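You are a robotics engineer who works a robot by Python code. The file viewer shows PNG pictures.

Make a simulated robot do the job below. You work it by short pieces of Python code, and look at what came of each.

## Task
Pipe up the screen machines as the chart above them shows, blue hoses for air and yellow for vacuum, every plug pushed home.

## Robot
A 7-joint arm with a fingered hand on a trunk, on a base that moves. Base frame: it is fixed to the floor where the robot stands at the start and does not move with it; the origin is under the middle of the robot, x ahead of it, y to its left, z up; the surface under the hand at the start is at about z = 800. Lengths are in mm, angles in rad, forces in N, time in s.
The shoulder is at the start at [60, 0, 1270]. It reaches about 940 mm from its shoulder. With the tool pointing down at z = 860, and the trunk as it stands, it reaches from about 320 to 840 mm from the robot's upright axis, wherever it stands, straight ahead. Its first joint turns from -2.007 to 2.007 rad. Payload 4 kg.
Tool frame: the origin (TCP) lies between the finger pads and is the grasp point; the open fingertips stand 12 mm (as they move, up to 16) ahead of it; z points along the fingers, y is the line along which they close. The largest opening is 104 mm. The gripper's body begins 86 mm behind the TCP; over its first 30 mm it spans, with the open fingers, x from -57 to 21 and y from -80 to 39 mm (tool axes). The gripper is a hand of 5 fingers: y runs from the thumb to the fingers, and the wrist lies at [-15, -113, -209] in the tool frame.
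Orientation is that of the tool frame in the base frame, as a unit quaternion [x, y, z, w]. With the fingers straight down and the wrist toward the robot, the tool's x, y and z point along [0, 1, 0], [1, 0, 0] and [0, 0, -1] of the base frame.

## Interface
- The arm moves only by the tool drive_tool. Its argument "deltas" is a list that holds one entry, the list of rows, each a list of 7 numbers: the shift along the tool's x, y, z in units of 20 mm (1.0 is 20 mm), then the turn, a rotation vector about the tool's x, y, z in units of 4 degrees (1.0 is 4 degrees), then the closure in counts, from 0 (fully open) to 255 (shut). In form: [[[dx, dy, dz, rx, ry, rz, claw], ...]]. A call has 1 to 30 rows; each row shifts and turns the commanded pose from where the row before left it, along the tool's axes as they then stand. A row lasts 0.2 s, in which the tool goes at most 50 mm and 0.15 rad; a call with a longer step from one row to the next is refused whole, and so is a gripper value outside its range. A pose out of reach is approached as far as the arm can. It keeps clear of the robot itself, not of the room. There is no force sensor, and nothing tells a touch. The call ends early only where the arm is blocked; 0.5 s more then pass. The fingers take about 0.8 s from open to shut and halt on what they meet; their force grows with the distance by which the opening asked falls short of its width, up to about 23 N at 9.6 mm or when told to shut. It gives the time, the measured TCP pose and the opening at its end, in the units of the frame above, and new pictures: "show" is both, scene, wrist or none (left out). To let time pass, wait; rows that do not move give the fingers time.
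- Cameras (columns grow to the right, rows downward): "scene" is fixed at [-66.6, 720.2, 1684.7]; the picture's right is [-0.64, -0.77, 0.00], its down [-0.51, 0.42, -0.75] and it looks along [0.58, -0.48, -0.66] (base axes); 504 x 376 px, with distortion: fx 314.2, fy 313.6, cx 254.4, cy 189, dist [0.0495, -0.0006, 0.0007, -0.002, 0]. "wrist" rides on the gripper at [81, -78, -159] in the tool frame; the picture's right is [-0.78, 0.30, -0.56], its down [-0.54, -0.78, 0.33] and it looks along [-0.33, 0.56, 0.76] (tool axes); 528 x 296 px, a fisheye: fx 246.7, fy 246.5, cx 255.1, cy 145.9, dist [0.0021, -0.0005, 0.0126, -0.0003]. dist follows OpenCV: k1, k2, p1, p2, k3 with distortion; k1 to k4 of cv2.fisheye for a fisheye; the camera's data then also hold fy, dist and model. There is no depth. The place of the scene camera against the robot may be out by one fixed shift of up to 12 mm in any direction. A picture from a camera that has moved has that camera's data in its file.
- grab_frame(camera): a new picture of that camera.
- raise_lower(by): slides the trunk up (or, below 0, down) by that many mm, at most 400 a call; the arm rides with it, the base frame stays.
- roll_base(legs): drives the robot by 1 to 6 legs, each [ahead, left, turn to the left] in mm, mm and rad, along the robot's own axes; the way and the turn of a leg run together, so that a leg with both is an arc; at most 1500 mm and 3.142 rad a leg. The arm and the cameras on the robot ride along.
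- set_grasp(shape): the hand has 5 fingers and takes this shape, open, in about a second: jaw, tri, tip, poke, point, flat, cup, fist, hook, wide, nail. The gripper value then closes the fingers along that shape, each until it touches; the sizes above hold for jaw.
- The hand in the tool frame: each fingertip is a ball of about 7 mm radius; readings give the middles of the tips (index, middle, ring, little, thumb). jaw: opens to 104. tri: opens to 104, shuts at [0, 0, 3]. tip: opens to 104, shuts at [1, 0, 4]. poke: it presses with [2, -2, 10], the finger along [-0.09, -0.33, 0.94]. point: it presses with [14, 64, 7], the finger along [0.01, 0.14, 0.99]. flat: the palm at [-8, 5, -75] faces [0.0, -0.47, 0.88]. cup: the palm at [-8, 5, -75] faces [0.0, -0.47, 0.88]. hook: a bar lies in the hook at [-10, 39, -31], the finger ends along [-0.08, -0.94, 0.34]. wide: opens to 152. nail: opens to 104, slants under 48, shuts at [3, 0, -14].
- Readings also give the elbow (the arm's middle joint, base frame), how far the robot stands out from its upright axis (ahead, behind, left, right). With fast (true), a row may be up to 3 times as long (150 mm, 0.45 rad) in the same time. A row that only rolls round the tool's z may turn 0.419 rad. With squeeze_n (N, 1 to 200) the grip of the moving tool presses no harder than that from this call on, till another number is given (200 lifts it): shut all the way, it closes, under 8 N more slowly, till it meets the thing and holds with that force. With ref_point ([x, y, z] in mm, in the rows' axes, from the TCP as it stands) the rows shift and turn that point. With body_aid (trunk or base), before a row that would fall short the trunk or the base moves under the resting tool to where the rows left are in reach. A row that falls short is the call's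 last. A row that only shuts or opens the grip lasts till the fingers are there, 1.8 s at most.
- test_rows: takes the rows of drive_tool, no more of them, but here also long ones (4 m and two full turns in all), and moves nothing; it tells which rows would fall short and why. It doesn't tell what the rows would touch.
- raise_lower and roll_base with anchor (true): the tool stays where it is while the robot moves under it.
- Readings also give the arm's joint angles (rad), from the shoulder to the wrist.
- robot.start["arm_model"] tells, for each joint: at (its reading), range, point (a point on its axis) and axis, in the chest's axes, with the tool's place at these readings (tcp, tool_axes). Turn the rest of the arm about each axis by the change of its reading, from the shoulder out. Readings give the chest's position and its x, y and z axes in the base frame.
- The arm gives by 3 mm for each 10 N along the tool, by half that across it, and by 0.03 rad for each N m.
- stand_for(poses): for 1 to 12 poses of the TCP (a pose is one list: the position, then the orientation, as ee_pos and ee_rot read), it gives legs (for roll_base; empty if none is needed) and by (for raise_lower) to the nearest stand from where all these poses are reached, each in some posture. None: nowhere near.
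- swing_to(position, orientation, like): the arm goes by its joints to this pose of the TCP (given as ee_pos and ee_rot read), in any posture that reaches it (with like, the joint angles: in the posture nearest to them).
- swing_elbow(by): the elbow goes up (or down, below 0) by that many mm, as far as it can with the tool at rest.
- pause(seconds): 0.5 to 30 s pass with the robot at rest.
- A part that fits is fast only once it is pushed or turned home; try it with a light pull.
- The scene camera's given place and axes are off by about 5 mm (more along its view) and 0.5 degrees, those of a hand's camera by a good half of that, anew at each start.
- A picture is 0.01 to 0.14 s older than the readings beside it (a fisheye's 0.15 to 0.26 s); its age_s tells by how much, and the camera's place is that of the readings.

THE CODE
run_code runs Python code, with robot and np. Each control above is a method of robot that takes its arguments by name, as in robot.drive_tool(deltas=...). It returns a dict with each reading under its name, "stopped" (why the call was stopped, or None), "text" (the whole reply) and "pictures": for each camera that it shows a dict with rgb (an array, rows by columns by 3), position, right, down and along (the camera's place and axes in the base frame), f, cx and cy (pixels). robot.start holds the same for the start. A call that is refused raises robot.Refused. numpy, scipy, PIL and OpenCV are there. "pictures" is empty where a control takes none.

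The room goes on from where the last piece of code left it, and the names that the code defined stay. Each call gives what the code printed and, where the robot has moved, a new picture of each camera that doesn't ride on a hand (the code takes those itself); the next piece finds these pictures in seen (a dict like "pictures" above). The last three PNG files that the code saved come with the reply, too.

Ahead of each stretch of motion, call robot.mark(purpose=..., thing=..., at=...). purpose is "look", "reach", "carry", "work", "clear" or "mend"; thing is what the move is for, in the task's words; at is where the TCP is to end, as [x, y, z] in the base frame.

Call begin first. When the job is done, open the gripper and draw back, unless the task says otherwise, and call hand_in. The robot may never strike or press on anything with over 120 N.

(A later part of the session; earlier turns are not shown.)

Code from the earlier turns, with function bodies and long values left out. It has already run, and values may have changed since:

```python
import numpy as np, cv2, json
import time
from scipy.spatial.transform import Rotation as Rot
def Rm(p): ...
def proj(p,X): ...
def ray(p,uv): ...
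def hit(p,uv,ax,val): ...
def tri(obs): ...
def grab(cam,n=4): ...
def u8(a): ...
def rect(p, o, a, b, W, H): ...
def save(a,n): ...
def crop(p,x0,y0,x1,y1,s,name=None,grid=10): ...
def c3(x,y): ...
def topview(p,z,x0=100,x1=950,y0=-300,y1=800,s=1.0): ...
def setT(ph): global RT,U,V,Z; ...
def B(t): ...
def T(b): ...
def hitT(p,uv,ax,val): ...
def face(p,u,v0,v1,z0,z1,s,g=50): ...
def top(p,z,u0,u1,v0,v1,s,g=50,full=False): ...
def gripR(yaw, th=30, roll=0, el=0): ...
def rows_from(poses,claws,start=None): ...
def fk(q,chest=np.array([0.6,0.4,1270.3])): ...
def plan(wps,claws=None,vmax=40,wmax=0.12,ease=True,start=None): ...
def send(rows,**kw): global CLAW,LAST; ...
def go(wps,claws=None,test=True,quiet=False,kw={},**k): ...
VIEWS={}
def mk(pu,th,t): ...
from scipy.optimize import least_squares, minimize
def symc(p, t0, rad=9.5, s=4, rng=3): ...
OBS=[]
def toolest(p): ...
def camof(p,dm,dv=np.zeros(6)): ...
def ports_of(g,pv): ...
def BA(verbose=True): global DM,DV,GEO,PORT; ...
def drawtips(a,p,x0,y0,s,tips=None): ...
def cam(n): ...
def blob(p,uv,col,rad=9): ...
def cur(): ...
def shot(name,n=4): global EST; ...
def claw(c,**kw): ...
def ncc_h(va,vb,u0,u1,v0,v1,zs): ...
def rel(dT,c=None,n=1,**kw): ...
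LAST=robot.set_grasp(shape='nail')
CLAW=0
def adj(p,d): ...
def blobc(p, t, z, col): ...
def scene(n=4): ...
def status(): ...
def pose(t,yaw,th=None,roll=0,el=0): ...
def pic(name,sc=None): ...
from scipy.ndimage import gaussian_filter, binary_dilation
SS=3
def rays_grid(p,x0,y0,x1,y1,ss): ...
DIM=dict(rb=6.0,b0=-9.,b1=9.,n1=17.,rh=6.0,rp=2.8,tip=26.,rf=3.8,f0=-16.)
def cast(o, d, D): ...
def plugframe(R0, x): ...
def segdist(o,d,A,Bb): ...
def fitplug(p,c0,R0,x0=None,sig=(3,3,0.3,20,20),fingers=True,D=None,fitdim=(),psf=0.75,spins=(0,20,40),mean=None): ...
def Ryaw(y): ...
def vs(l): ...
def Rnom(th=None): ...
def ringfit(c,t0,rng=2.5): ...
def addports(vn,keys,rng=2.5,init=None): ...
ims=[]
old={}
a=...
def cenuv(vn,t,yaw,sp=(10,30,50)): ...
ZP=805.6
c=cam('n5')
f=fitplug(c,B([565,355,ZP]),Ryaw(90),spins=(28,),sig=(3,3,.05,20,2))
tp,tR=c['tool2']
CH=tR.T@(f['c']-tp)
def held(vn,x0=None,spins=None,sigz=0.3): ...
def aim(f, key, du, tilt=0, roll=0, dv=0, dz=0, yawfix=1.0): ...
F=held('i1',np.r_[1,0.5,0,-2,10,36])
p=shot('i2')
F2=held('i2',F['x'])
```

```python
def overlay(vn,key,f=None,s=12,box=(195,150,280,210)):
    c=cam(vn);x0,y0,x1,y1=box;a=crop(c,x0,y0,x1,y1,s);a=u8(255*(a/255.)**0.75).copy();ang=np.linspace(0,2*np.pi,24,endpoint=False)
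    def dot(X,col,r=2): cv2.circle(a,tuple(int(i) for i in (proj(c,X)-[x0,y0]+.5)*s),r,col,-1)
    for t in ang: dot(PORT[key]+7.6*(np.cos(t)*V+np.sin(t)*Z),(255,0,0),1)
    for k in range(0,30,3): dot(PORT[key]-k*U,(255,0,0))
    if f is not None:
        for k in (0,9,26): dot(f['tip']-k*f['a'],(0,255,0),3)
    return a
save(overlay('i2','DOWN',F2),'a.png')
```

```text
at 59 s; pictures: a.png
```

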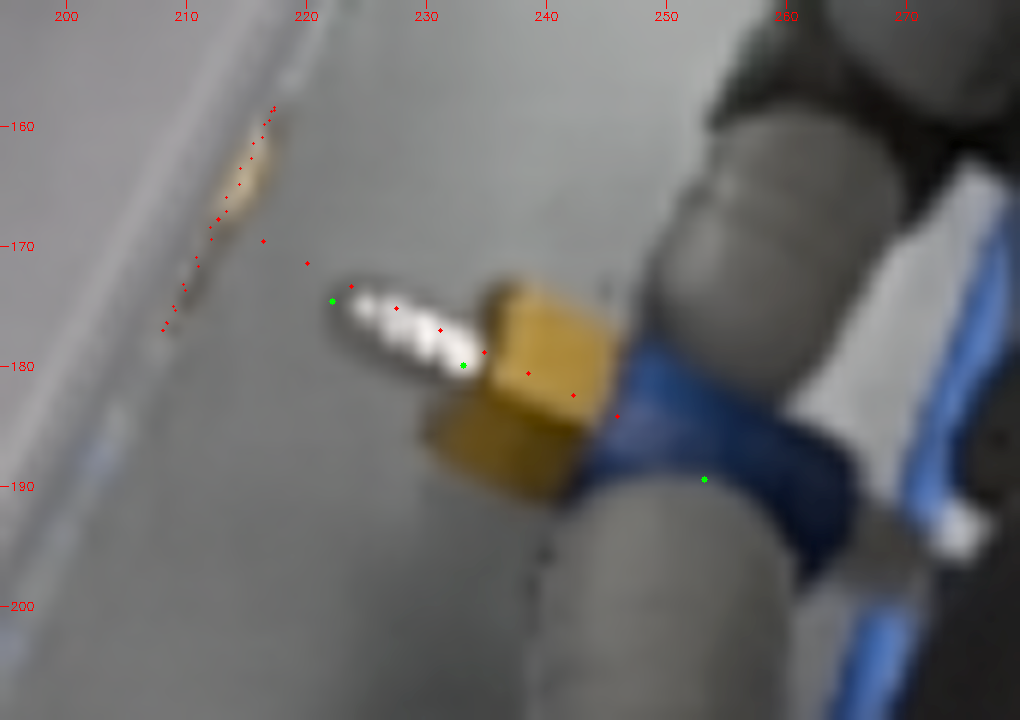

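```python
def rels(ds,c=None,**kw):
    p,R=cur();send([[float(x) for x in R.T@B(d)/20]+[0,0,0,CLAW if c is None else c] for d in ds],**kw);status()
mk('work','blue hose plug into frame press DOWN',[630,32,848])
rels([[3,-1.4,0],[3,0,0],[3,0,0],[2,0,0],[2,0,0]])
p=shot('i3');status();save(overlay('i3','DOWN'),'a.png')
```

```text
t 61.0 pinch [624.7  31.4 848. ] yaw 2.2 el -3.9 gap 5.0 stop None q [-0.86, 1.105, -0.262, 1.417, 2.428, -0.756, -0.578] tips [3.8, 7.9, -13.7] [2.4, -11.4, -15.7]
t 61.0 pinch [624.5  31.6 848.1] yaw 2.2 el -3.8 gap 5.0 stop None q [-0.86, 1.105, -0.262, 1.417, 2.428, -0.756, -0.578] tips [3.8, 7.9, -13.7] [2.4, -11.4, -15.7]
at 61 s; pictures: scene, a.png
```

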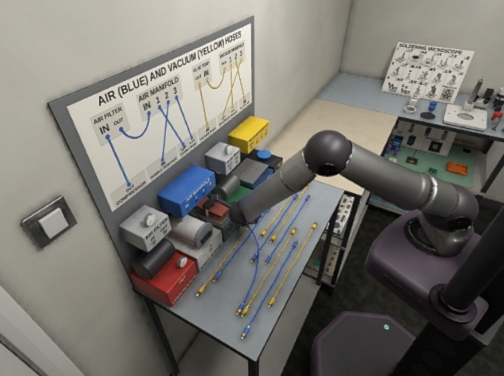

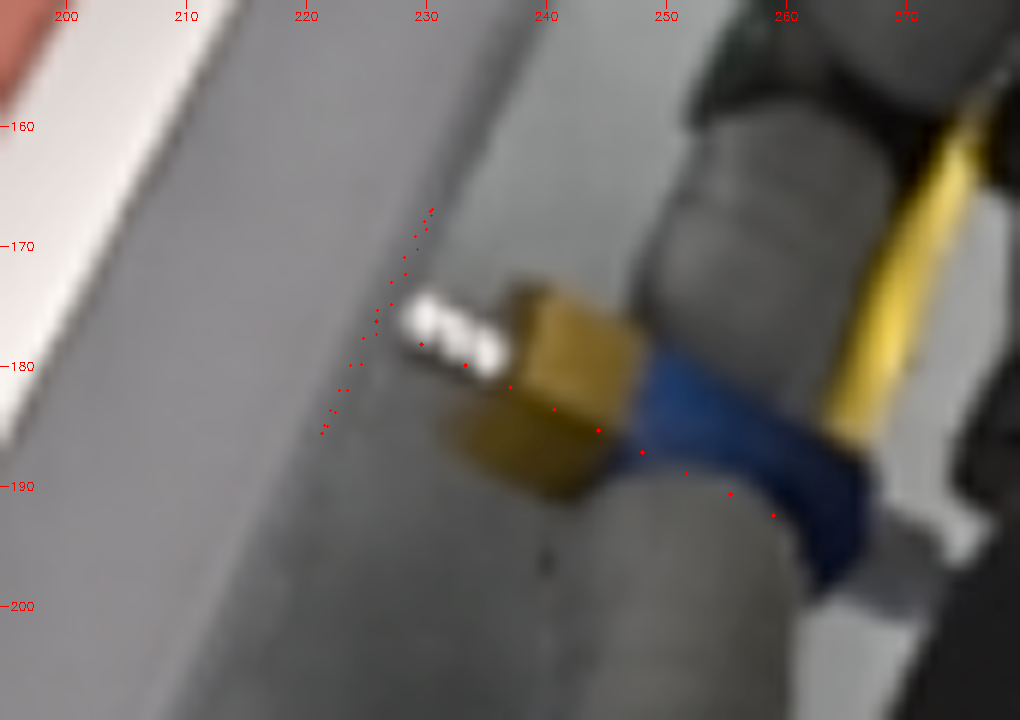

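```python
F3=held('i3',F2['x']+[-2,0,0,0,0,0]);save(F3['img'],'a.png');print(LAST['text'])
S=scene();crop(S,215,185,275,250,14,'b.png',grid=5);print(proj(S,PORT['DOWN']),proj(S,PORT['UP']))
crop(cam('i3'),0,0,528,296,3,'c.png',grid=20)
```

```text
i3 x [-0.5  1.3 -1.4  3.4 14.1 39.1] cost 0.39 tip [647.3  36.8 849. ] centre [621.9  34.3 844.3] yaw 5.6 el 10.3
time: 61.0
ee_pos: [573.5, 253.4, 833.9]
ee_rot: [0.97, 0.199, 0.138, -0.026]
finger_gap: 5.0
shape: nail
fingertips: [[3.8, 7.9, -13.7], [-8.4, -2.2, -58.7], [-25.0, -3.7, -64.6], [-36.2, -5.4, -70.2], [2.4, -11.4, -15.7]]
joint angles: [-0.86, 1.105, -0.262, 1.417, 2.428, -0.756, -0.578]
elbow: [266.4, 235.5, 1307.0]
joints allow a turn about the tool's z of: [4.189, -1.222]
trunk travel left (down, up): [-730.0, 260.0]
robot x, y, heading: [-0.9, 3.2, -0.004]
stands out: [596.0, 276.0, 387.0, 276.0]
chest position: [1.5, 1.4, 1149.5]
chest axes: [[1.0, 0.0, -0.0011], [0.0, 1.0, -0.0018], [0.0011, 0.0018, 1.0]]
[234.86398076 219.56816538] [227.67138722 228.21571606]
at 61 s; pictures: a.png, b.png, c.png
```

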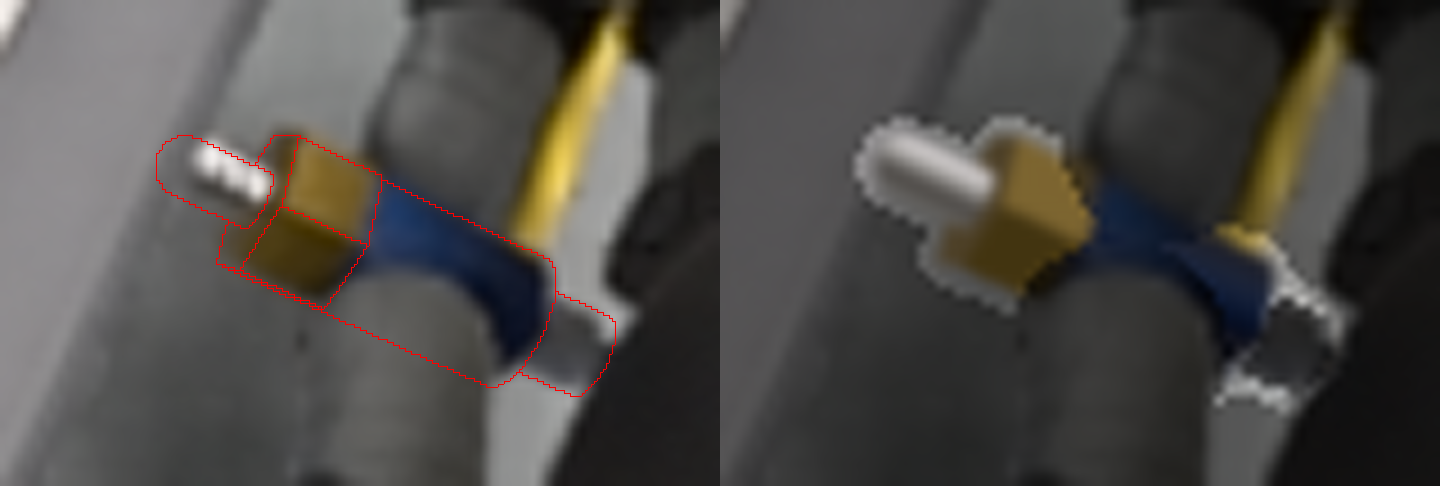

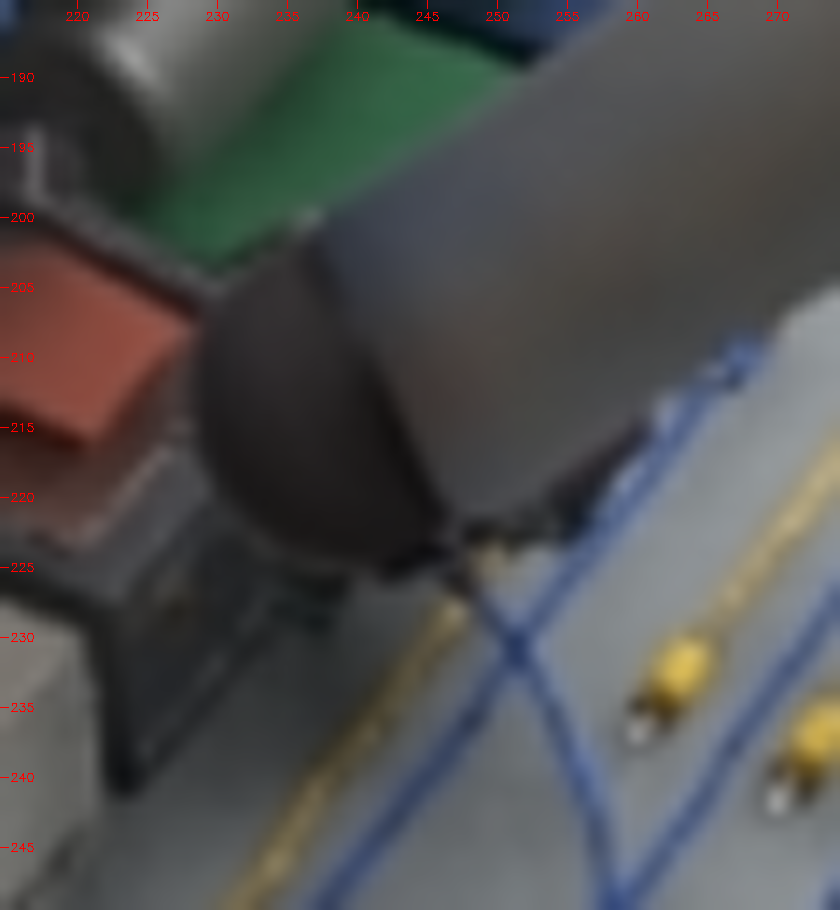

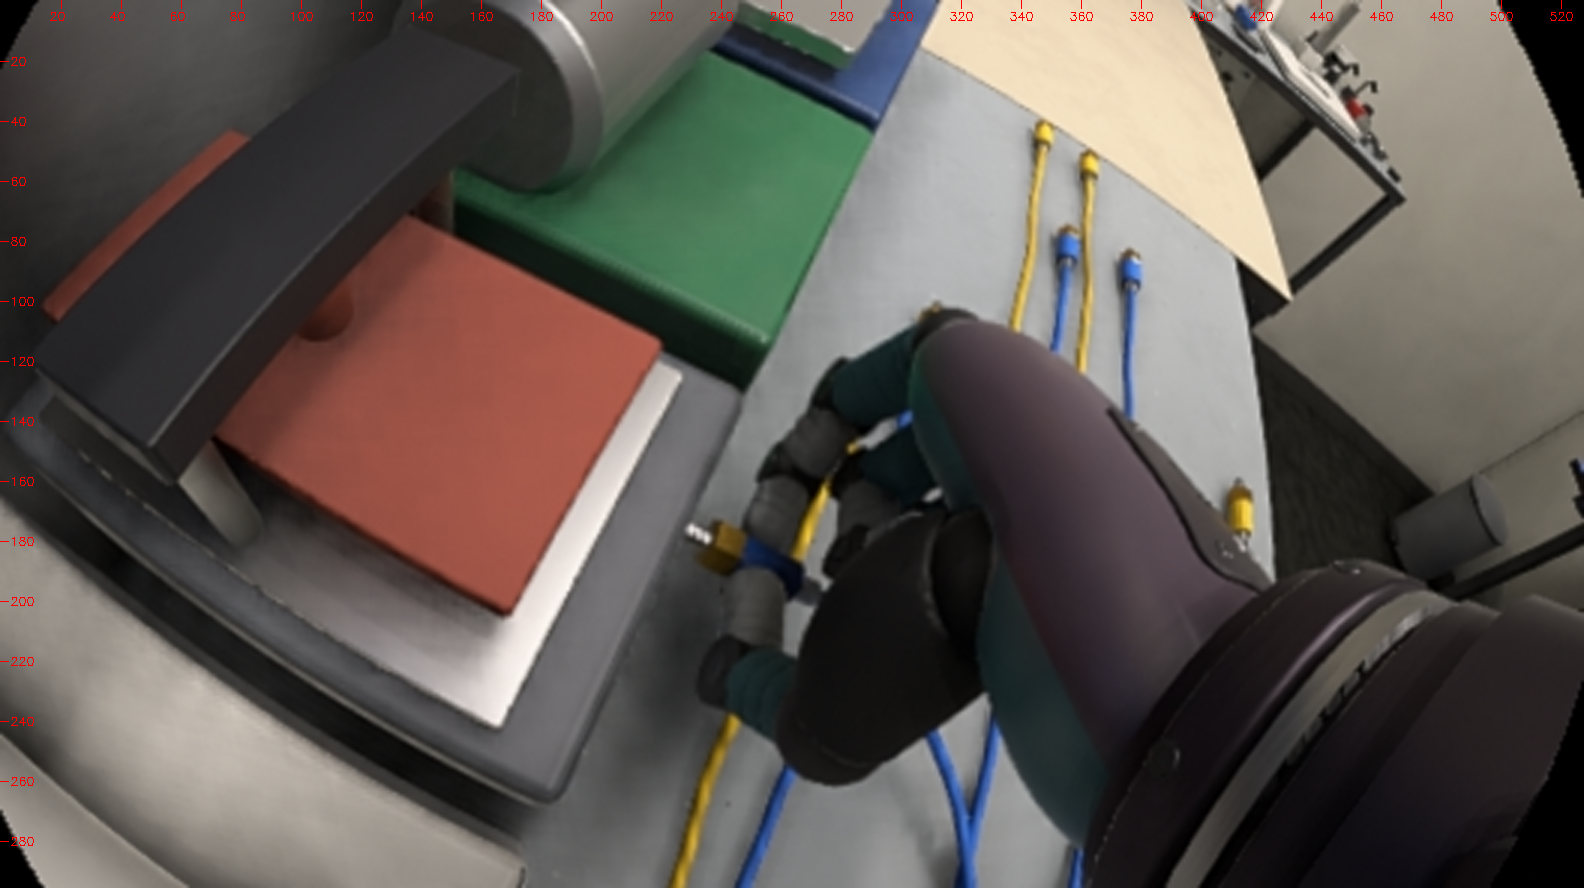

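```python
import matplotlib;matplotlib.use('Agg');import matplotlib.pyplot as plt
def esf(img,A,Bb,hw=5):
    A=np.array(A,float);Bb=np.array(Bb,float);t=(Bb-A)/np.linalg.norm(Bb-A);n=np.array([-t[1],t[0]])
    jj,ii=np.mgrid[:img.shape[0],:img.shape[1]];s=(ii-A[0])*t[0]+(jj-A[1])*t[1];d=(ii-A[0])*n[0]+(jj-A[1])*n[1]
    m=(s>0)&(s<np.linalg.norm(Bb-A))&(np.abs(d)<hw);s=s[m];d=d[m];v=img[m]
    from scipy.special import erf
    ch=np.argmax(v.std(0));y=v[:,ch];L=s.max()
    o=least_squares(lambda x:x[0]+x[1]*erf((d-x[2]-x[3]*(s/L)-x[4]*(s/L)**2)/x[5]/1.414)-y,[y.mean(),y.std()*np.sign(np.corrcoef(d,y)[0,1]),0,0,0,.8]);x=o.x
    return d-x[2]-x[3]*(s/L)-x[4]*(s/L)**2,v,x[5]
fig,ax=plt.subplots(2,2,figsize=(14,9))
for a,(vn,A,Bb) in zip(ax.ravel(),[('w1',c3(800,755),c3(960,690)),('i3',c3(655,355),c3(520,595)),('l1',c3(520,161),c3(880,226)),('i3',c3(795,290),c3(865,140))]):
    d,v,s=esf(VIEWS[vn]['rgb'],A,Bb)
    for k,cn in enumerate('rgb'): a.plot(d,v[:,k],cn+'.',ms=3)
    a.set_title(f'{vn} {s:.2f}');a.grid()
plt.savefig('a.png',dpi=90)
c=grab('wrist',16);a=u8(255*(c['rgb'][160:205,215:280]/255.)**0.6);save(cv2.resize(a,None,fx=18,fy=18,interpolation=cv2.INTER_NEAREST),'b.png')
```

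```text
Traceback (most recent call last):
  File "code36", line 2, in <module>
    import matplotlib;matplotlib.use('Agg');import matplotlib.pyplot as plt
    ^^^^^^^^^^^^^^^^^
ModuleNotFoundError: No module named 'matplotlib'
at 61 s; pictures: none, as the robot has not moved
```

```python
from scipy.special import erf
def esf(img,A,Bb,hw=5):
    A=np.array(A,float);Bb=np.array(Bb,float);t=(Bb-A)/np.linalg.norm(Bb-A);n=np.array([-t[1],t[0]])
    jj,ii=np.mgrid[:img.shape[0],:img.shape[1]];s=(ii-A[0])*t[0]+(jj-A[1])*t[1];d=(ii-A[0])*n[0]+(jj-A[1])*n[1]
    m=(s>0)&(s<np.linalg.norm(Bb-A))&(np.abs(d)<hw);s=s[m];d=d[m];v=img[m]
    ch=np.argmax(v.std(0));y=v[:,ch];L=s.max()
    o=least_squares(lambda x:x[0]+x[1]*erf((d-x[2]-x[3]*(s/L)-x[4]*(s/L)**2)/x[5]/1.414)-y,[y.mean(),y.std()*np.sign(np.corrcoef(d,y)[0,1]),0,0,0,.8]);x=o.x
    return d-x[2]-x[3]*(s/L)-x[4]*(s/L)**2,v,x[5]
for (vn,A,Bb) in [('w1',c3(850,735),c3(960,690)),('i3',c3(655,355),c3(520,595)),('l1',c3(520,161),c3(880,226)),('i3',c3(795,290),c3(865,140))]:
    d,v,s=esf(VIEWS[vn]['rgb'],A,Bb);print(vn,s)
    for k in range(3): print([int(v[np.abs(d-x)<.25,k].mean()) for x in np.arange(-3.5,3.6,.5)])
c=grab('wrist',16);a=u8(255*(c['rgb'][160:205,215:280]/255.)**0.6);save(cv2.resize(a,None,fx=18,fy=18,interpolation=cv2.INTER_NEAREST),'b.png')
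```

```text
w1 0.6545745864317786
[25, 25, 24, 23, 24, 37, 68, 110, 173, 211, 222, 221, 217, 216, 214]
[23, 23, 23, 20, 20, 31, 60, 100, 159, 195, 204, 202, 198, 196, 195]
[22, 21, 20, 17, 14, 23, 49, 84, 139, 171, 178, 175, 170, 168, 167]
i3 0.6540210304546399
[213, 212, 210, 208, 211, 206, 196, 174, 149, 136, 137, 148, 159, 167, 170]
[205, 204, 202, 200, 200, 192, 175, 145, 110, 85, 76, 79, 84, 88, 89]
[201, 200, 198, 196, 196, 188, 170, 139, 102, 75, 64, 65, 69, 73, 74]
l1 0.8176344322699137
[214, 217, 217, 216, 210, 197, 171, 136, 102, 76, 63, 59, 59, 59, 59]
[176, 179, 180, 180, 177, 167, 145, 116, 87, 66, 56, 54, 56, 56, 57]
[49, 51, 54, 59, 66, 70, 66, 56, 45, 39, 41, 46, 51, 53, 55]
i3 0.6007742751004687
[80, 80, 77, 71, 70, 77, 93, 112, 129, 139, 144, 145, 144, 145, 144]
[135, 134, 129, 121, 115, 116, 125, 136, 146, 150, 151, 149, 147, 147, 146]
[97, 96, 92, 85, 82, 86, 101, 118, 133, 142, 146, 147, 146, 147, 146]
at 61 s; pictures: b.png
```

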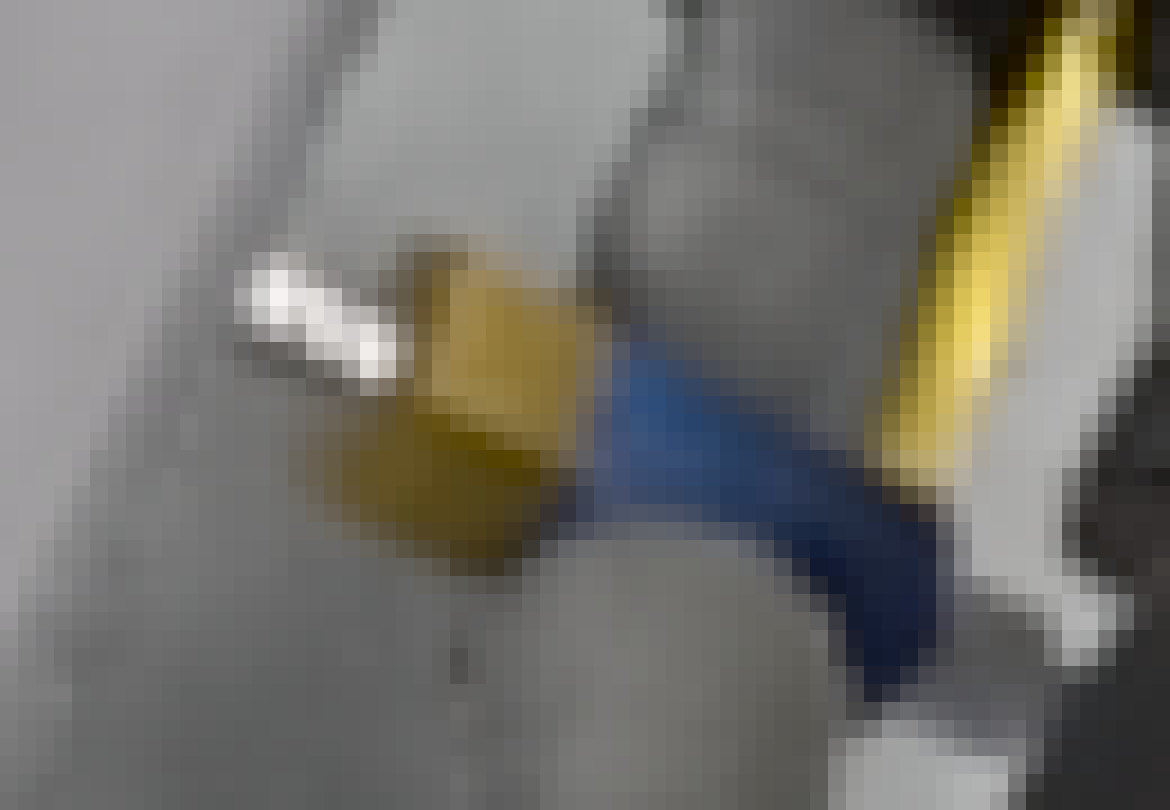

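```python
import os; print(os.cpu_count())
YCC=np.array([[.299,.587,.114],[-.169,-.331,.5],[.5,-.419,-.081]],np.float32)
def fitplug(p,c0,R0,x0=None,sig=(3,3,0.3,20,20),fingers=True,D=None,fitdim=(),spins=(10,30,50),mean=None,wallu=None):
    D=dict(D or DIM);x0=np.zeros(6) if x0 is None else np.array(x0,float);mean=np.zeros(5) if mean is None else np.array(mean,float)
    R=plugframe(R0,x0);uv=proj(p,c0+R0@x0[:3]+np.outer([-14,28],R[:,0]))
    xa,ya=np.maximum(np.floor(uv.min(0)-14),0).astype(int);xb,yb=np.minimum(np.ceil(uv.max(0)+14),[528,296]).astype(int)
    d=rays_grid(p,xa,ya,xb,yb,SS);d1=rays_grid(p,xa,ya,xb,yb,1);I0=p['rgb'][ya:yb,xa:xb].astype(np.float32);I=I0@YCC.T;H,W=I.shape[:2];o=p['position']
    free=np.ones((H,W),bool)
    if fingers:
        tp,tR=p['tool2'];ti,tt=p['tips'][0],p['tips'][4]
        for A,Bb,r in [(ti,ti+[0,18,-8],7.5),(tt,tt+[-2,-22,0],8.8),(np.array([-10,5,-32.]),np.array([-10,25,-35.]),9)]:
            free&=segdist(o,d1,tp+tR@A,tp+tR@Bb)>r
    def mat(n,s):
        g=np.exp(-0.5*(((np.arange(n*SS)+.5)/SS-.5)[None]-np.arange(n)[:,None])**2/s**2);return (g/g.sum(1,keepdims=True)).astype(np.float32)
    K=[(mat(H,s),mat(W,s)) for s in (0.72,1.35,1.1)]
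    def down(A):
        a=[ky@A@kx.T for ky,kx in K];return 1.42*a[0]-0.42*a[1],a[2]
    gs=4.0;gy=np.maximum(1-np.abs(np.arange(H)[:,None]/gs-np.arange(H//4+2)),0);gx=np.maximum(1-np.abs(np.arange(W)[:,None]/gs-np.arange(W//4+2)),0)
    ny,nx=gy.shape[1],gx.shape[1];Lp=np.kron(np.diff(np.eye(ny),axis=0).T@np.diff(np.eye(ny),axis=0),np.eye(nx))+np.kron(np.eye(ny),np.diff(np.eye(nx),axis=0).T@np.diff(np.eye(nx),axis=0))
    def render(x):
        DD=dict(D)
        for k,v in zip(fitdim,x[6:]): DD[k]=D[k]+v
        R=plugframe(R0,x);oo=R.T@(o-c0-R0@x[:3]);dd=d@R;t,lab=cast(oo,dd,DD);t=np.where(lab>0,t,0)
        P=(oo+t[...,None]*dd).astype(np.float32);view=np.array([oo[1],oo[2]]);view/=np.linalg.norm(view)
        q=(P[...,1]*view[1]-P[...,2]*view[0]).astype(np.float32);bas=[lab>0,lab==2,lab==3]
        for l,r,n,s0,sl in((1,DD['rb'],4,0,9),(2,DD['rp'],6,21,5),(3,DD['rf'],4,-12,4)):
            m=(lab==l);w=np.clip(q/r,-1,1);s=(P[...,0]-s0)/sl
            for k in range(0 if l==1 else 1,n): bas.append(m*np.cos(k*np.pi*(w+1)/2))
            bas.append(m*s);bas.append(m*s*w)
            if l==1: bas.append(m*(s*s-.33)*.5)
            if l==2: bas.append(m*np.exp(-(w/.5)**2)*np.clip((P[...,0]-(DD['tip']-3.5))/2,0,1))
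        for l in (4,5,6): bas.append(lab==l);bas.append((lab==l)*(P[...,0]-13)/16)
        bas.append(lab==10);bas.append((lab==10)*q/14)
        A=np.array(bas,dtype=np.float32);return down(A),lab
    def setup(x):
        (Ay,Ac),lab=render(x);al=Ac[0]
        use=binary_dilation(al>0.3,iterations=4)&free&(Ac[2]<0.75)
        if wallu is not None:
            dT=T(d1);oT=T(o);zz=T(c0)[2];use&=(oT[0]+(zz-oT[2])/dT[...,2]*dT[...,0])<wallu
        jj,ii=np.nonzero(use);G=(gy[jj][:,:,None]*gx[ii][:,None,:]).reshape(len(jj),-1);k=G.sum(0)>0;G=G[:,k];L=Lp[np.ix_(k,k)].copy();L-=np.diag(L.sum(1))
        w=np.where(Ac[1][use]>0.5,0.4,1.0)*np.where(al[use]<0.03,0.6,1)
        return use,w,G,L
    def design(x,S):
        use,w,G,L=S;(Ay,Ac),lab=render(x);return [np.c_[A[1:,use].T,(1-A[0][use])[:,None]*G] for A in (Ay,Ac)],lab
    SC=np.array([5.,3.,3.])
    def solve(x,its):
        rw=None
        for it in range(its):
            S=setup(x);use,w,G,L=S;M,lab=design(x,S);Y=I[use];nb=M[0].shape[1]-G.shape[1]
            Rg=np.zeros((M[0].shape[1],)*2);Rg[:nb,:nb]=0.01*np.eye(nb);Rg[nb:,nb:]=0.15*L+1e-6*np.eye(len(L))
            ww=np.repeat(w[:,None]**2,3,1)
            for j in range(2):
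                Hs=[np.linalg.inv(M[min(k,1)].T@(M[min(k,1)]*ww[:,k:k+1])+Rg) for k in range(3)]
                co=[Hs[k]@(M[min(k,1)].T@(ww[:,k]*Y[:,k])) for k in range(3)]
                r=np.stack([M[min(k,1)]@co[k]-Y[:,k] for k in range(3)],1)/SC
                if j==0: ww=w[:,None]**2/(1+((r*w[:,None])**2).mean(1,keepdims=True))*np.ones(3)
            cost=np.log1p(((r*w[:,None])**2).mean(1)).mean()
            st=np.r_[.25,.25,.25,1,1.5,3,np.full(len(fitdim),.25)];J=[]
            for e in np.eye(len(x)):
                Ma,_=design(x+st*e,S);Mb,_=design(x-st*e,S);col=[]
                for k in range(3):
                    m=min(k,1);g=(Ma[m]-Mb[m])@co[k]/(2*st@e);g=g-M[m]@(Hs[k]@(M[m].T@(ww[:,k]*g)));col.append(g/SC[k])
                J.append(np.stack(col,1).ravel())
            J=np.array(J).T;wv=ww.ravel()*0.25
            pr=np.r_[1/np.array(sig)**2,1e-3,np.full(len(fitdim),.25)];Hh=J.T@(J*wv[:,None])+np.diag(pr)
            g=J.T@(wv*r.ravel())+pr*np.r_[x[:5]-mean,0,x[6:]];dx=-1.2*np.linalg.solve(Hh,g);x=x+np.clip(dx,-4*st,4*st)
        syn=I*0.4;syn[use]=np.stack([M[min(k,1)]@co[k] for k in range(3)],1)
        return x,cost,np.sqrt(np.diag(np.linalg.inv(Hh))),syn@np.linalg.inv(YCC).T
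    x=np.r_[x0,np.zeros(len(fitdim))]
    c=[solve(np.r_[x[:5],s,x[6:]],4) for s in spins];x=min(c,key=lambda t:t[1])[0];x,cost,sd,syn=solve(x,5)
    lab=render(x)[1];s=9;g=lambda a:255*(np.clip(a,0,255)/255)**0.7
    a=u8(cv2.resize(g(I0),None,fx=s,fy=s,interpolation=cv2.INTER_CUBIC));b=u8(cv2.resize(g(syn).astype(np.float32),None,fx=s,fy=s,interpolation=cv2.INTER_CUBIC))
    L=cv2.resize(lab.astype(np.uint8),None,fx=s//SS,fy=s//SS,interpolation=cv2.INTER_NEAREST);e=(L!=np.roll(L,1,0))|(L!=np.roll(L,1,1));a2=a.copy();a2[e]=(255,0,0)
    R=plugframe(R0,x);c=c0+R0@x[:3]
    return dict(x=x,cost=cost,sd=sd,img=np.hstack([a2,b]),c=c,a=R[:,0],tip=c+R[:,0]*D['tip'])
np.set_printoptions(suppress=True,linewidth=200)
t0=time.time();ims=[]
for vn,t in [('n3',[566.5,355.5,ZP]),('n4',[565.5,355.5,ZP]),('p1b',[606,301.5,ZP]),('p1',[566.5,355,ZP]),('p1b',[566.5,355,ZP]),('c1',[602.5,303,ZP])]:
    f=fitplug(cam(vn),B(t),Ryaw(90),fitdim=('rb','b0','n1','rh','rp','tip'),spins=(30,));ims.append(f['img'])
    print(vn,f['x'].round(2),f['sd'][3:5].round(2),round(f['cost'],3),round(time.time()-t0))
save(vs(ims[:3]),'a.png')
```

```text
2
n3 [ 0.49 -0.22 -0.06  2.83  3.7  31.5  -1.28 -0.88 -0.3  -0.35 -1.38  0.01] [0.73 1.33] 0.159 10
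n4 [ 0.21  0.17 -0.04  0.51  0.84 28.24 -1.26 -0.01 -0.42 -0.19 -0.08 -0.94] [0.83 1.4 ] 0.125 22
p1b [-0.31 -0.29 -0.06 -0.84 -2.38 28.84 -0.51  0.44  0.33 -0.09 -0.47  1.07] [0.62 1.17] 0.177 33
p1 [-0.01 -0.83  0.05 -0.07 -1.48 27.51 -0.32  0.39 -0.28  0.06  1.29  0.13] [0.47 1.61] 0.205 42
p1b [-0.92 -0.72  0.03  0.64  1.65 29.42 -0.4   0.31 -0.45  0.02 -0.01  0.03] [0.43 1.05] 0.202 53
c1 [-0.06 -0.46  0.04 -0.54  2.48 29.03 -0.42  0.38  0.22 -0.05 -0.04  0.2 ] [0.87 2.38] 0.12 59
at 61 s; pictures: a.png
```

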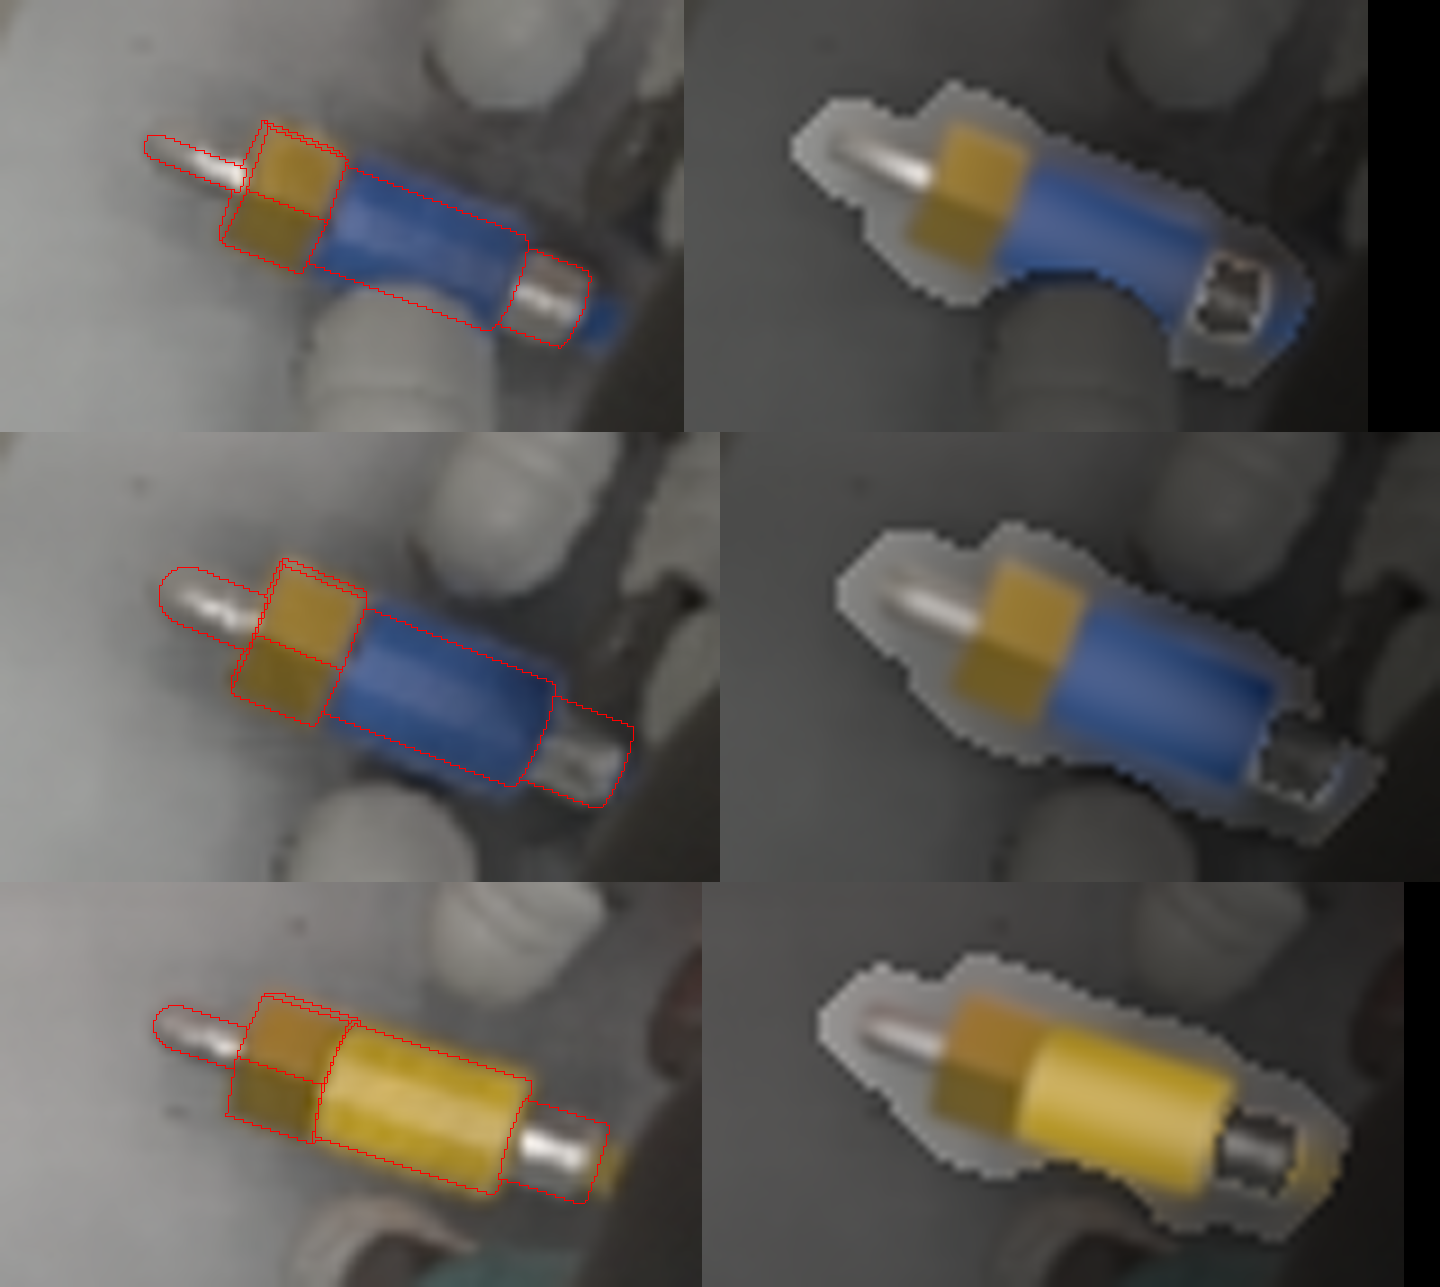

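```python
DIM.update(rb=5.75,b0=-8.1,n1=16.8,rh=5.85,rp=2.5,tip=26.)
c=cam('n5');f=fitplug(c,B([564.5,355.5,ZP]),Ryaw(90),spins=(28,),sig=(3,3,.05,20,1));tp,tR=c['tool2'];CH=tR.T@(f['c']-tp);print('centre in tool',CH.round(2),f['x'].round(1),f['cost'])
def held(vn,x0=None,spins=None,sigz=0.3,wallu=None):
    c=cam(vn);tp,tR=c['tool2']
    x0=np.r_[0,0,0,0,5,30] if x0 is None else x0
    f=fitplug(c,tp+tR@CH,tR@Rnom(),x0=x0,spins=spins or (x0[5],),sig=(3,3,sigz,20,20),wallu=wallu)
    f['tipt']=tR.T@(f['tip']-tp);f['at']=tR.T@f['a'];f['ct']=tR.T@(f['c']-tp)
    a=T(f['a']);print(vn,'x',f['x'].round(1),'sd',f['sd'][3:5].round(1),'cost %.2f'%f['cost'],'tip',T(f['tip']).round(1),'centre',T(f['c']).round(1),'yaw %.1f el %.1f'%(np.degrees(np.arctan2(a[1],a[0])),np.degrees(np.arcsin(a[2]))))
    return f
x=np.r_[0,0,0,0,0,28.];ims=[]
for vn in ['n6','n7','n8','n9','i1','i2','i3']:
    f=held(vn,x,wallu=645 if vn in('i2','i3') else None);x=f['x'];ims.append(f['img'])
save(vs(ims[-3:]),'a.png')
```

```text
centre in tool [ -0.06  -0.81 -12.21] [-0.6 -0.1 -0.  -0.  -0.2 18.2] 0.19528638619291264
n6 x [ 0.2  1.  -0.2  2.9  2.8 27.3] sd [0.6 1.1] cost 0.16 tip [561.4 378.1 846. ] centre [562.5 352.2 844.7] yaw 92.5 el 2.7
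n7 x [ 0.2  1.2 -0.1  5.1  4.5 28.8] sd [0.4 0.7] cost 0.22 tip [543.4 360.  929. ] centre [545.8 334.2 927. ] yaw 95.3 el 4.5
n8 x [ 0.7  1.5  0.1  4.1  9.4 31.5] sd [0.3 0.6] cost 0.35 tip [ 530.5  313.6 1172.2] centre [ 515.6  292.8 1168. ] yaw 54.3 el 9.4
n9 x [ 1.5  2.1 -0.   1.  11.9 29.7] sd [0.4 0.6] cost 0.42 tip [ 589.3  351.9 1088.1] centre [ 568.7  337.  1082.6] yaw 35.8 el 12.2
i1 x [ 1.2  2.1 -0.2 -2.1 10.9 34.7] sd [0.4 0.7] cost 0.43 tip [605.2  39.4 855.8] centre [579.7  40.5 850.9] yaw -2.3 el 10.9
i2 x [ 0.9  2.  -0.1  2.5 11.8 33.6] sd [0.4 0.6] cost 0.40 tip [637.7  38.3 848.9] centre [612.   36.2 845.3] yaw 4.8 el 8.0
i3 x [-0.4  1.8 -0.1  2.  13.2 34.4] sd [0.4 0.6] cost 0.34 tip [647.6  36.5 849.7] centre [622.   34.6 845.5] yaw 4.3 el 9.4
at 61 s; pictures: a.png
```

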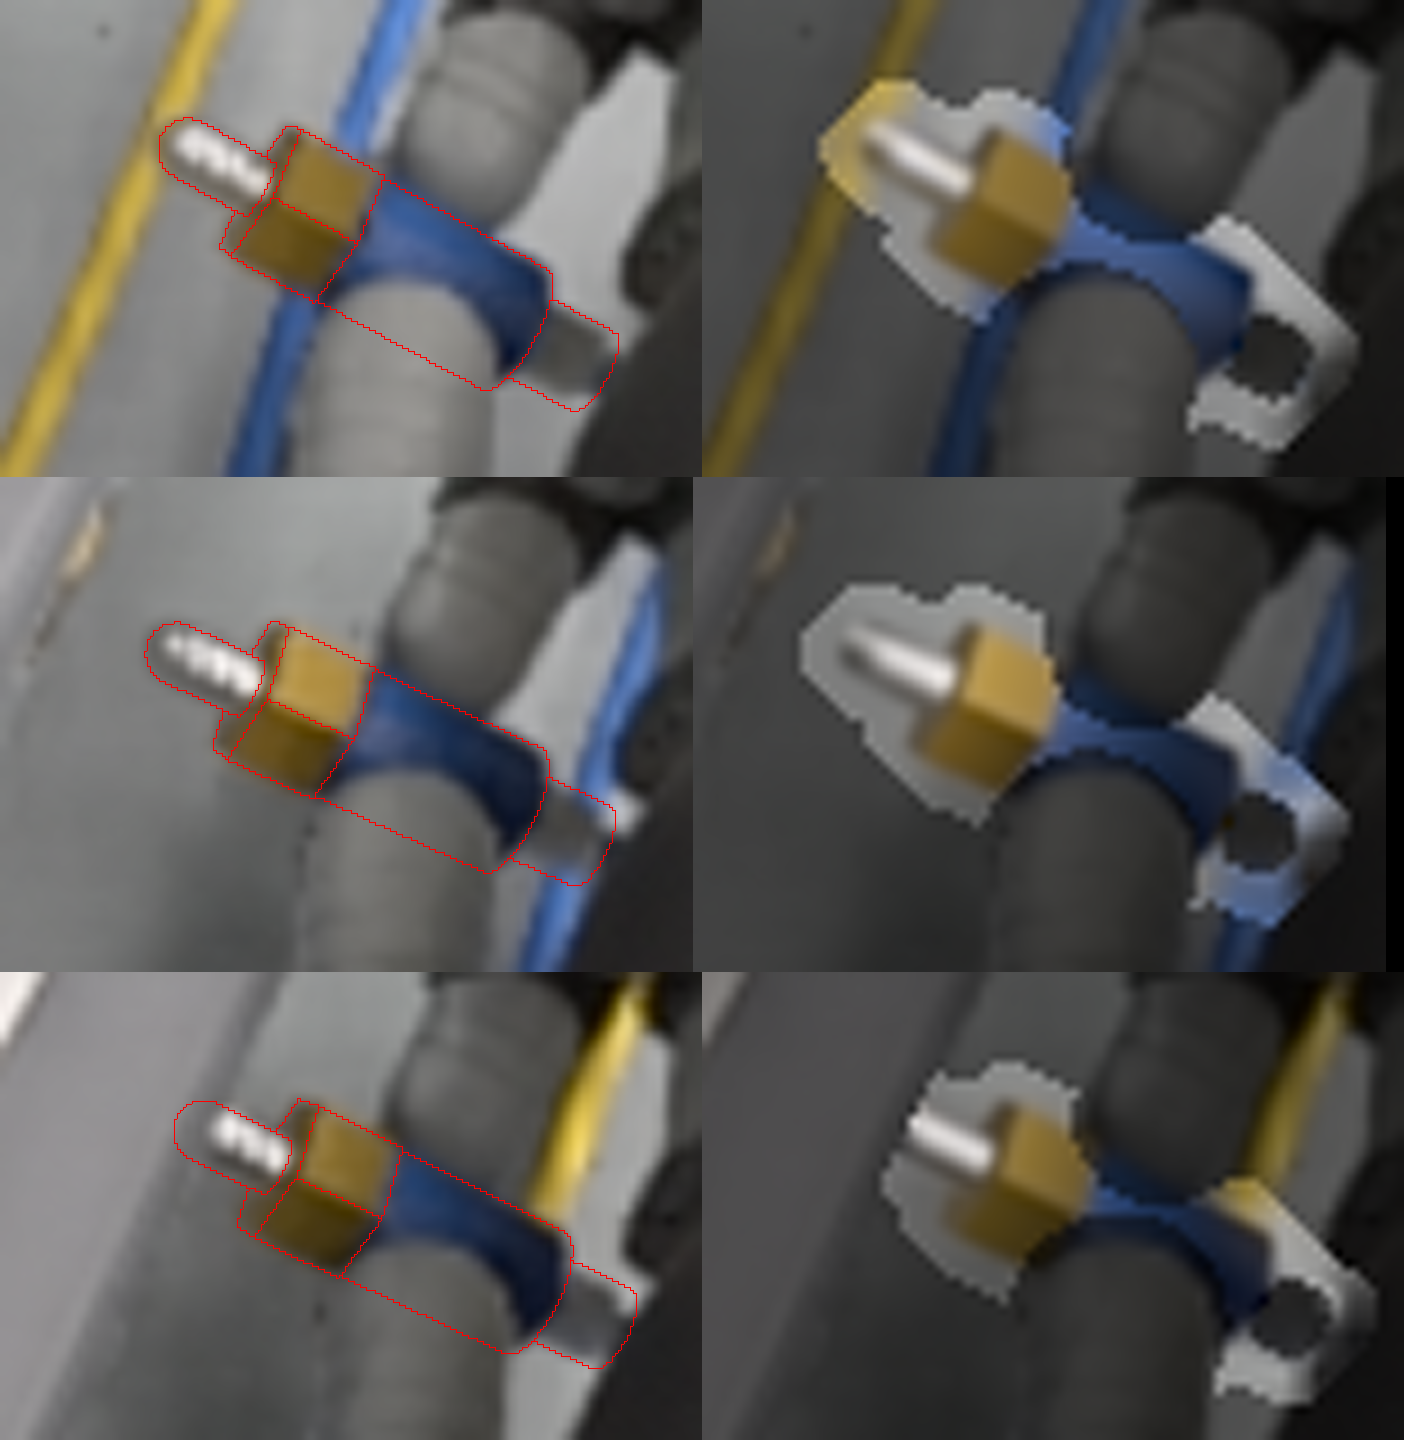

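```python
F3=f
def pivot(piv,dyaw,dele,d,n=3,**kw):
    p,R=cur();ps=[]
    for i in range(1,n+1):
        s=i/n;Q=RT@Rot.from_euler('ZY',[dyaw*s,-dele*s],degrees=True).as_matrix()@RT.T
        ps.append((piv+Q@(p-piv)+B(d)*s,Q@R))
    send(rows_from(ps,[CLAW]*n),**kw);status()
pivot(F3['tip'],-3.5,-5,[3,0,0.7],n=4,squeeze_n=20)
p=shot('i4');F4=held('i4',F3['x'],wallu=645);save(np.vstack([overlay('i4','DOWN',F4),cv2.resize(F4['img'],(1020,400))]),'a.png')
```

```text
t 62.7 pinch [627.2  34.1 850.5] yaw -1.3 el -9.2 gap 4.3 stop None q [-0.787, 1.121, -0.173, 1.312, 2.478, -0.915, -0.679] tips [3.9, 8.3, -13.0] [2.8, -12.4, -16.2]
i4 x [-1.   1.8 -0.1  2.5 16.  35.6] sd [0.4 0.6] cost 0.42 tip [650.2  37.3 851.5] centre [624.4  36.8 848.3] yaw 1.2 el 6.9
at 63 s; pictures: scene, a.png
```

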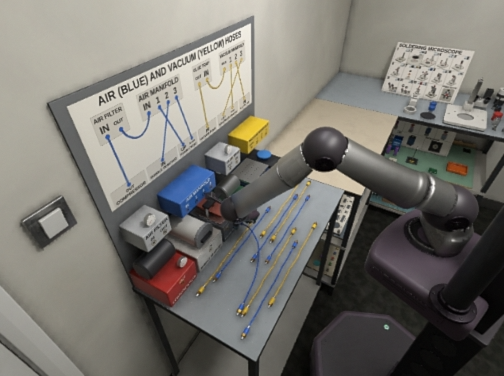

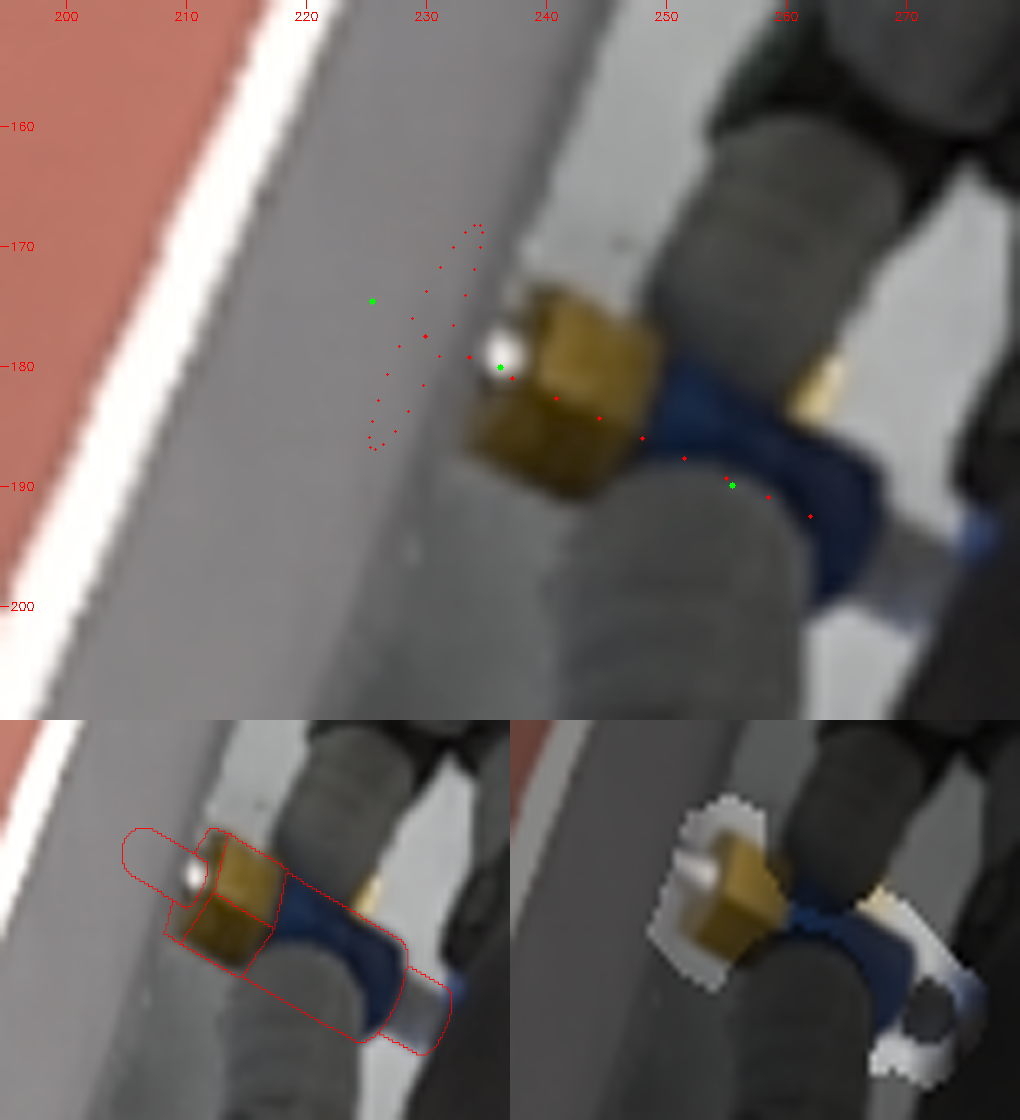

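```python
rels([[2,0,0.2],[2,0,0.2],[2,0,0.2]])
p=shot('i5');F5=held('i5',F4['x'],wallu=643);save(np.vstack([overlay('i5','DOWN',F5),cv2.resize(F5['img'],(1020,400))]),'a.png');status()
```

```text
t 63.6 pinch [629.7  33.  850.7] yaw -1.3 el -9.2 gap 4.0 stop None q [-0.778, 1.129, -0.166, 1.293, 2.48, -0.925, -0.688] tips [3.9, 8.3, -13.0] [0.7, -11.0, -16.3]
i5 x [-1.8  1.6  0.1  2.1 15.7 29.2] sd [0.4 0.7] cost 0.45 tip [651.4  36.  852.2] centre [625.6  35.6 849.2] yaw 0.7 el 6.5
t 63.6 pinch [629.5  32.6 851.1] yaw -1.3 el -9.2 gap 4.0 stop None q [-0.778, 1.129, -0.166, 1.293, 2.48, -0.925, -0.688] tips [3.9, 8.3, -13.0] [0.7, -11.0, -16.3]
at 64 s; pictures: scene, a.png
```

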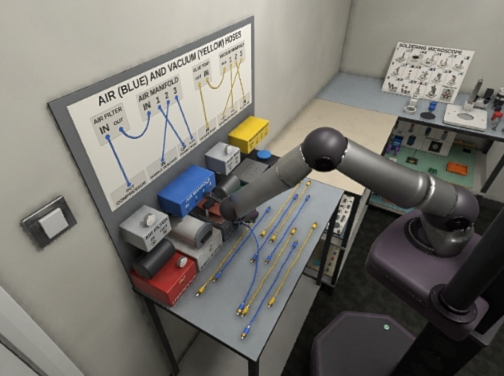

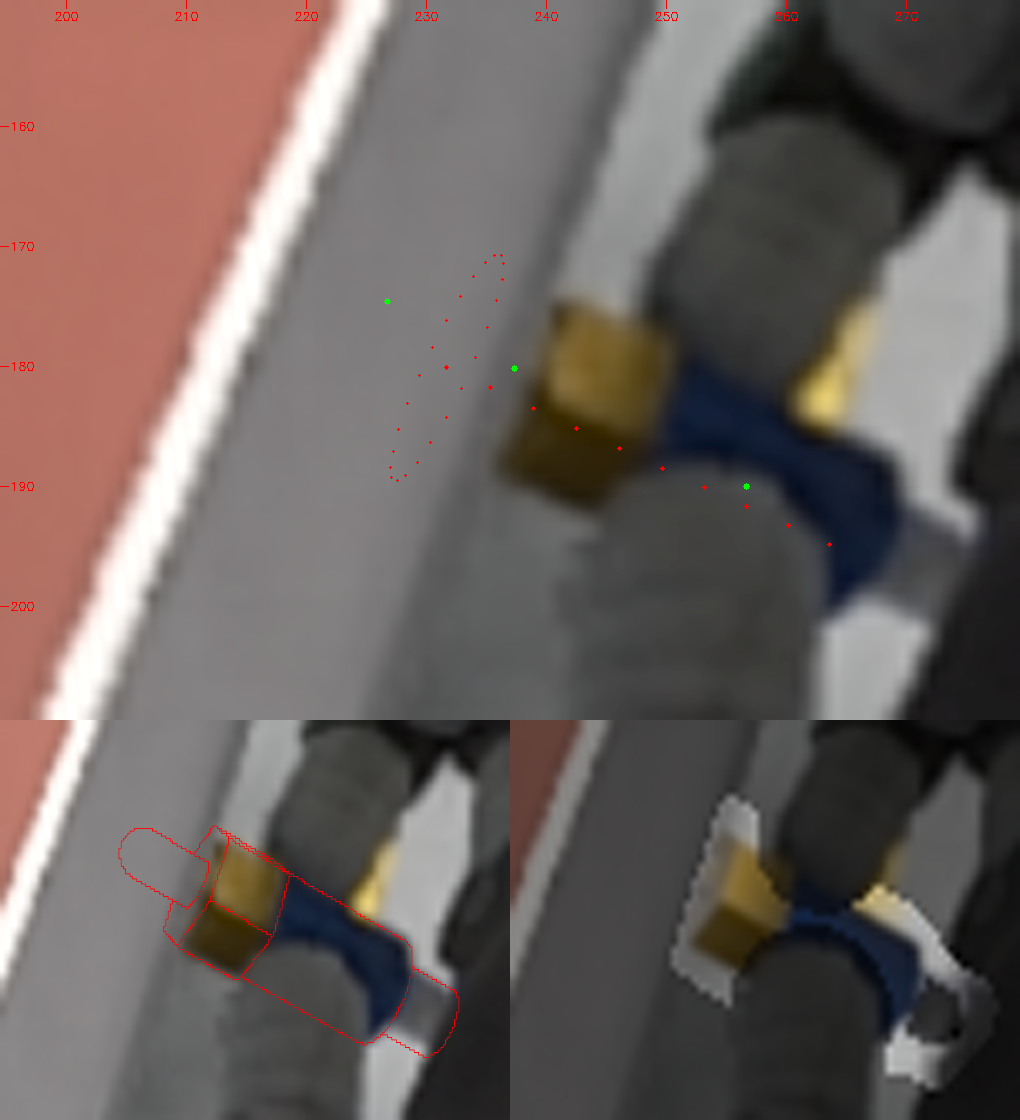

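```python
rels([[-1,0,1.0],[0,0,1.0],[0.5,0,1.0],[0,0,0]])
p=shot('i6');F6=held('i6',F5['x'],wallu=642);save(np.vstack([overlay('i6','DOWN',F6),cv2.resize(F6['img'],(1020,400))]),'a.png');status()
```

```text
t 64.6 pinch [630.   33.  852.8] yaw -1.3 el -9.4 gap 4.1 stop None q [-0.777, 1.122, -0.162, 1.295, 2.478, -0.93, -0.691] tips [3.9, 8.3, -13.0] [0.1, -11.0, -16.0]
i6 x [-2.4  1.3 -0.1  5.6 12.  32.2] sd [0.4 0.6] cost 0.43 tip [651.9  37.7 852. ] centre [626.   35.8 850.8] yaw 4.2 el 2.7
t 64.6 pinch [630.5  33.  852.7] yaw -1.3 el -9.3 gap 4.1 stop None q [-0.777, 1.122, -0.162, 1.295, 2.478, -0.93, -0.691] tips [3.9, 8.3, -13.0] [0.1, -11.0, -16.0]
at 65 s; pictures: scene, a.png
```

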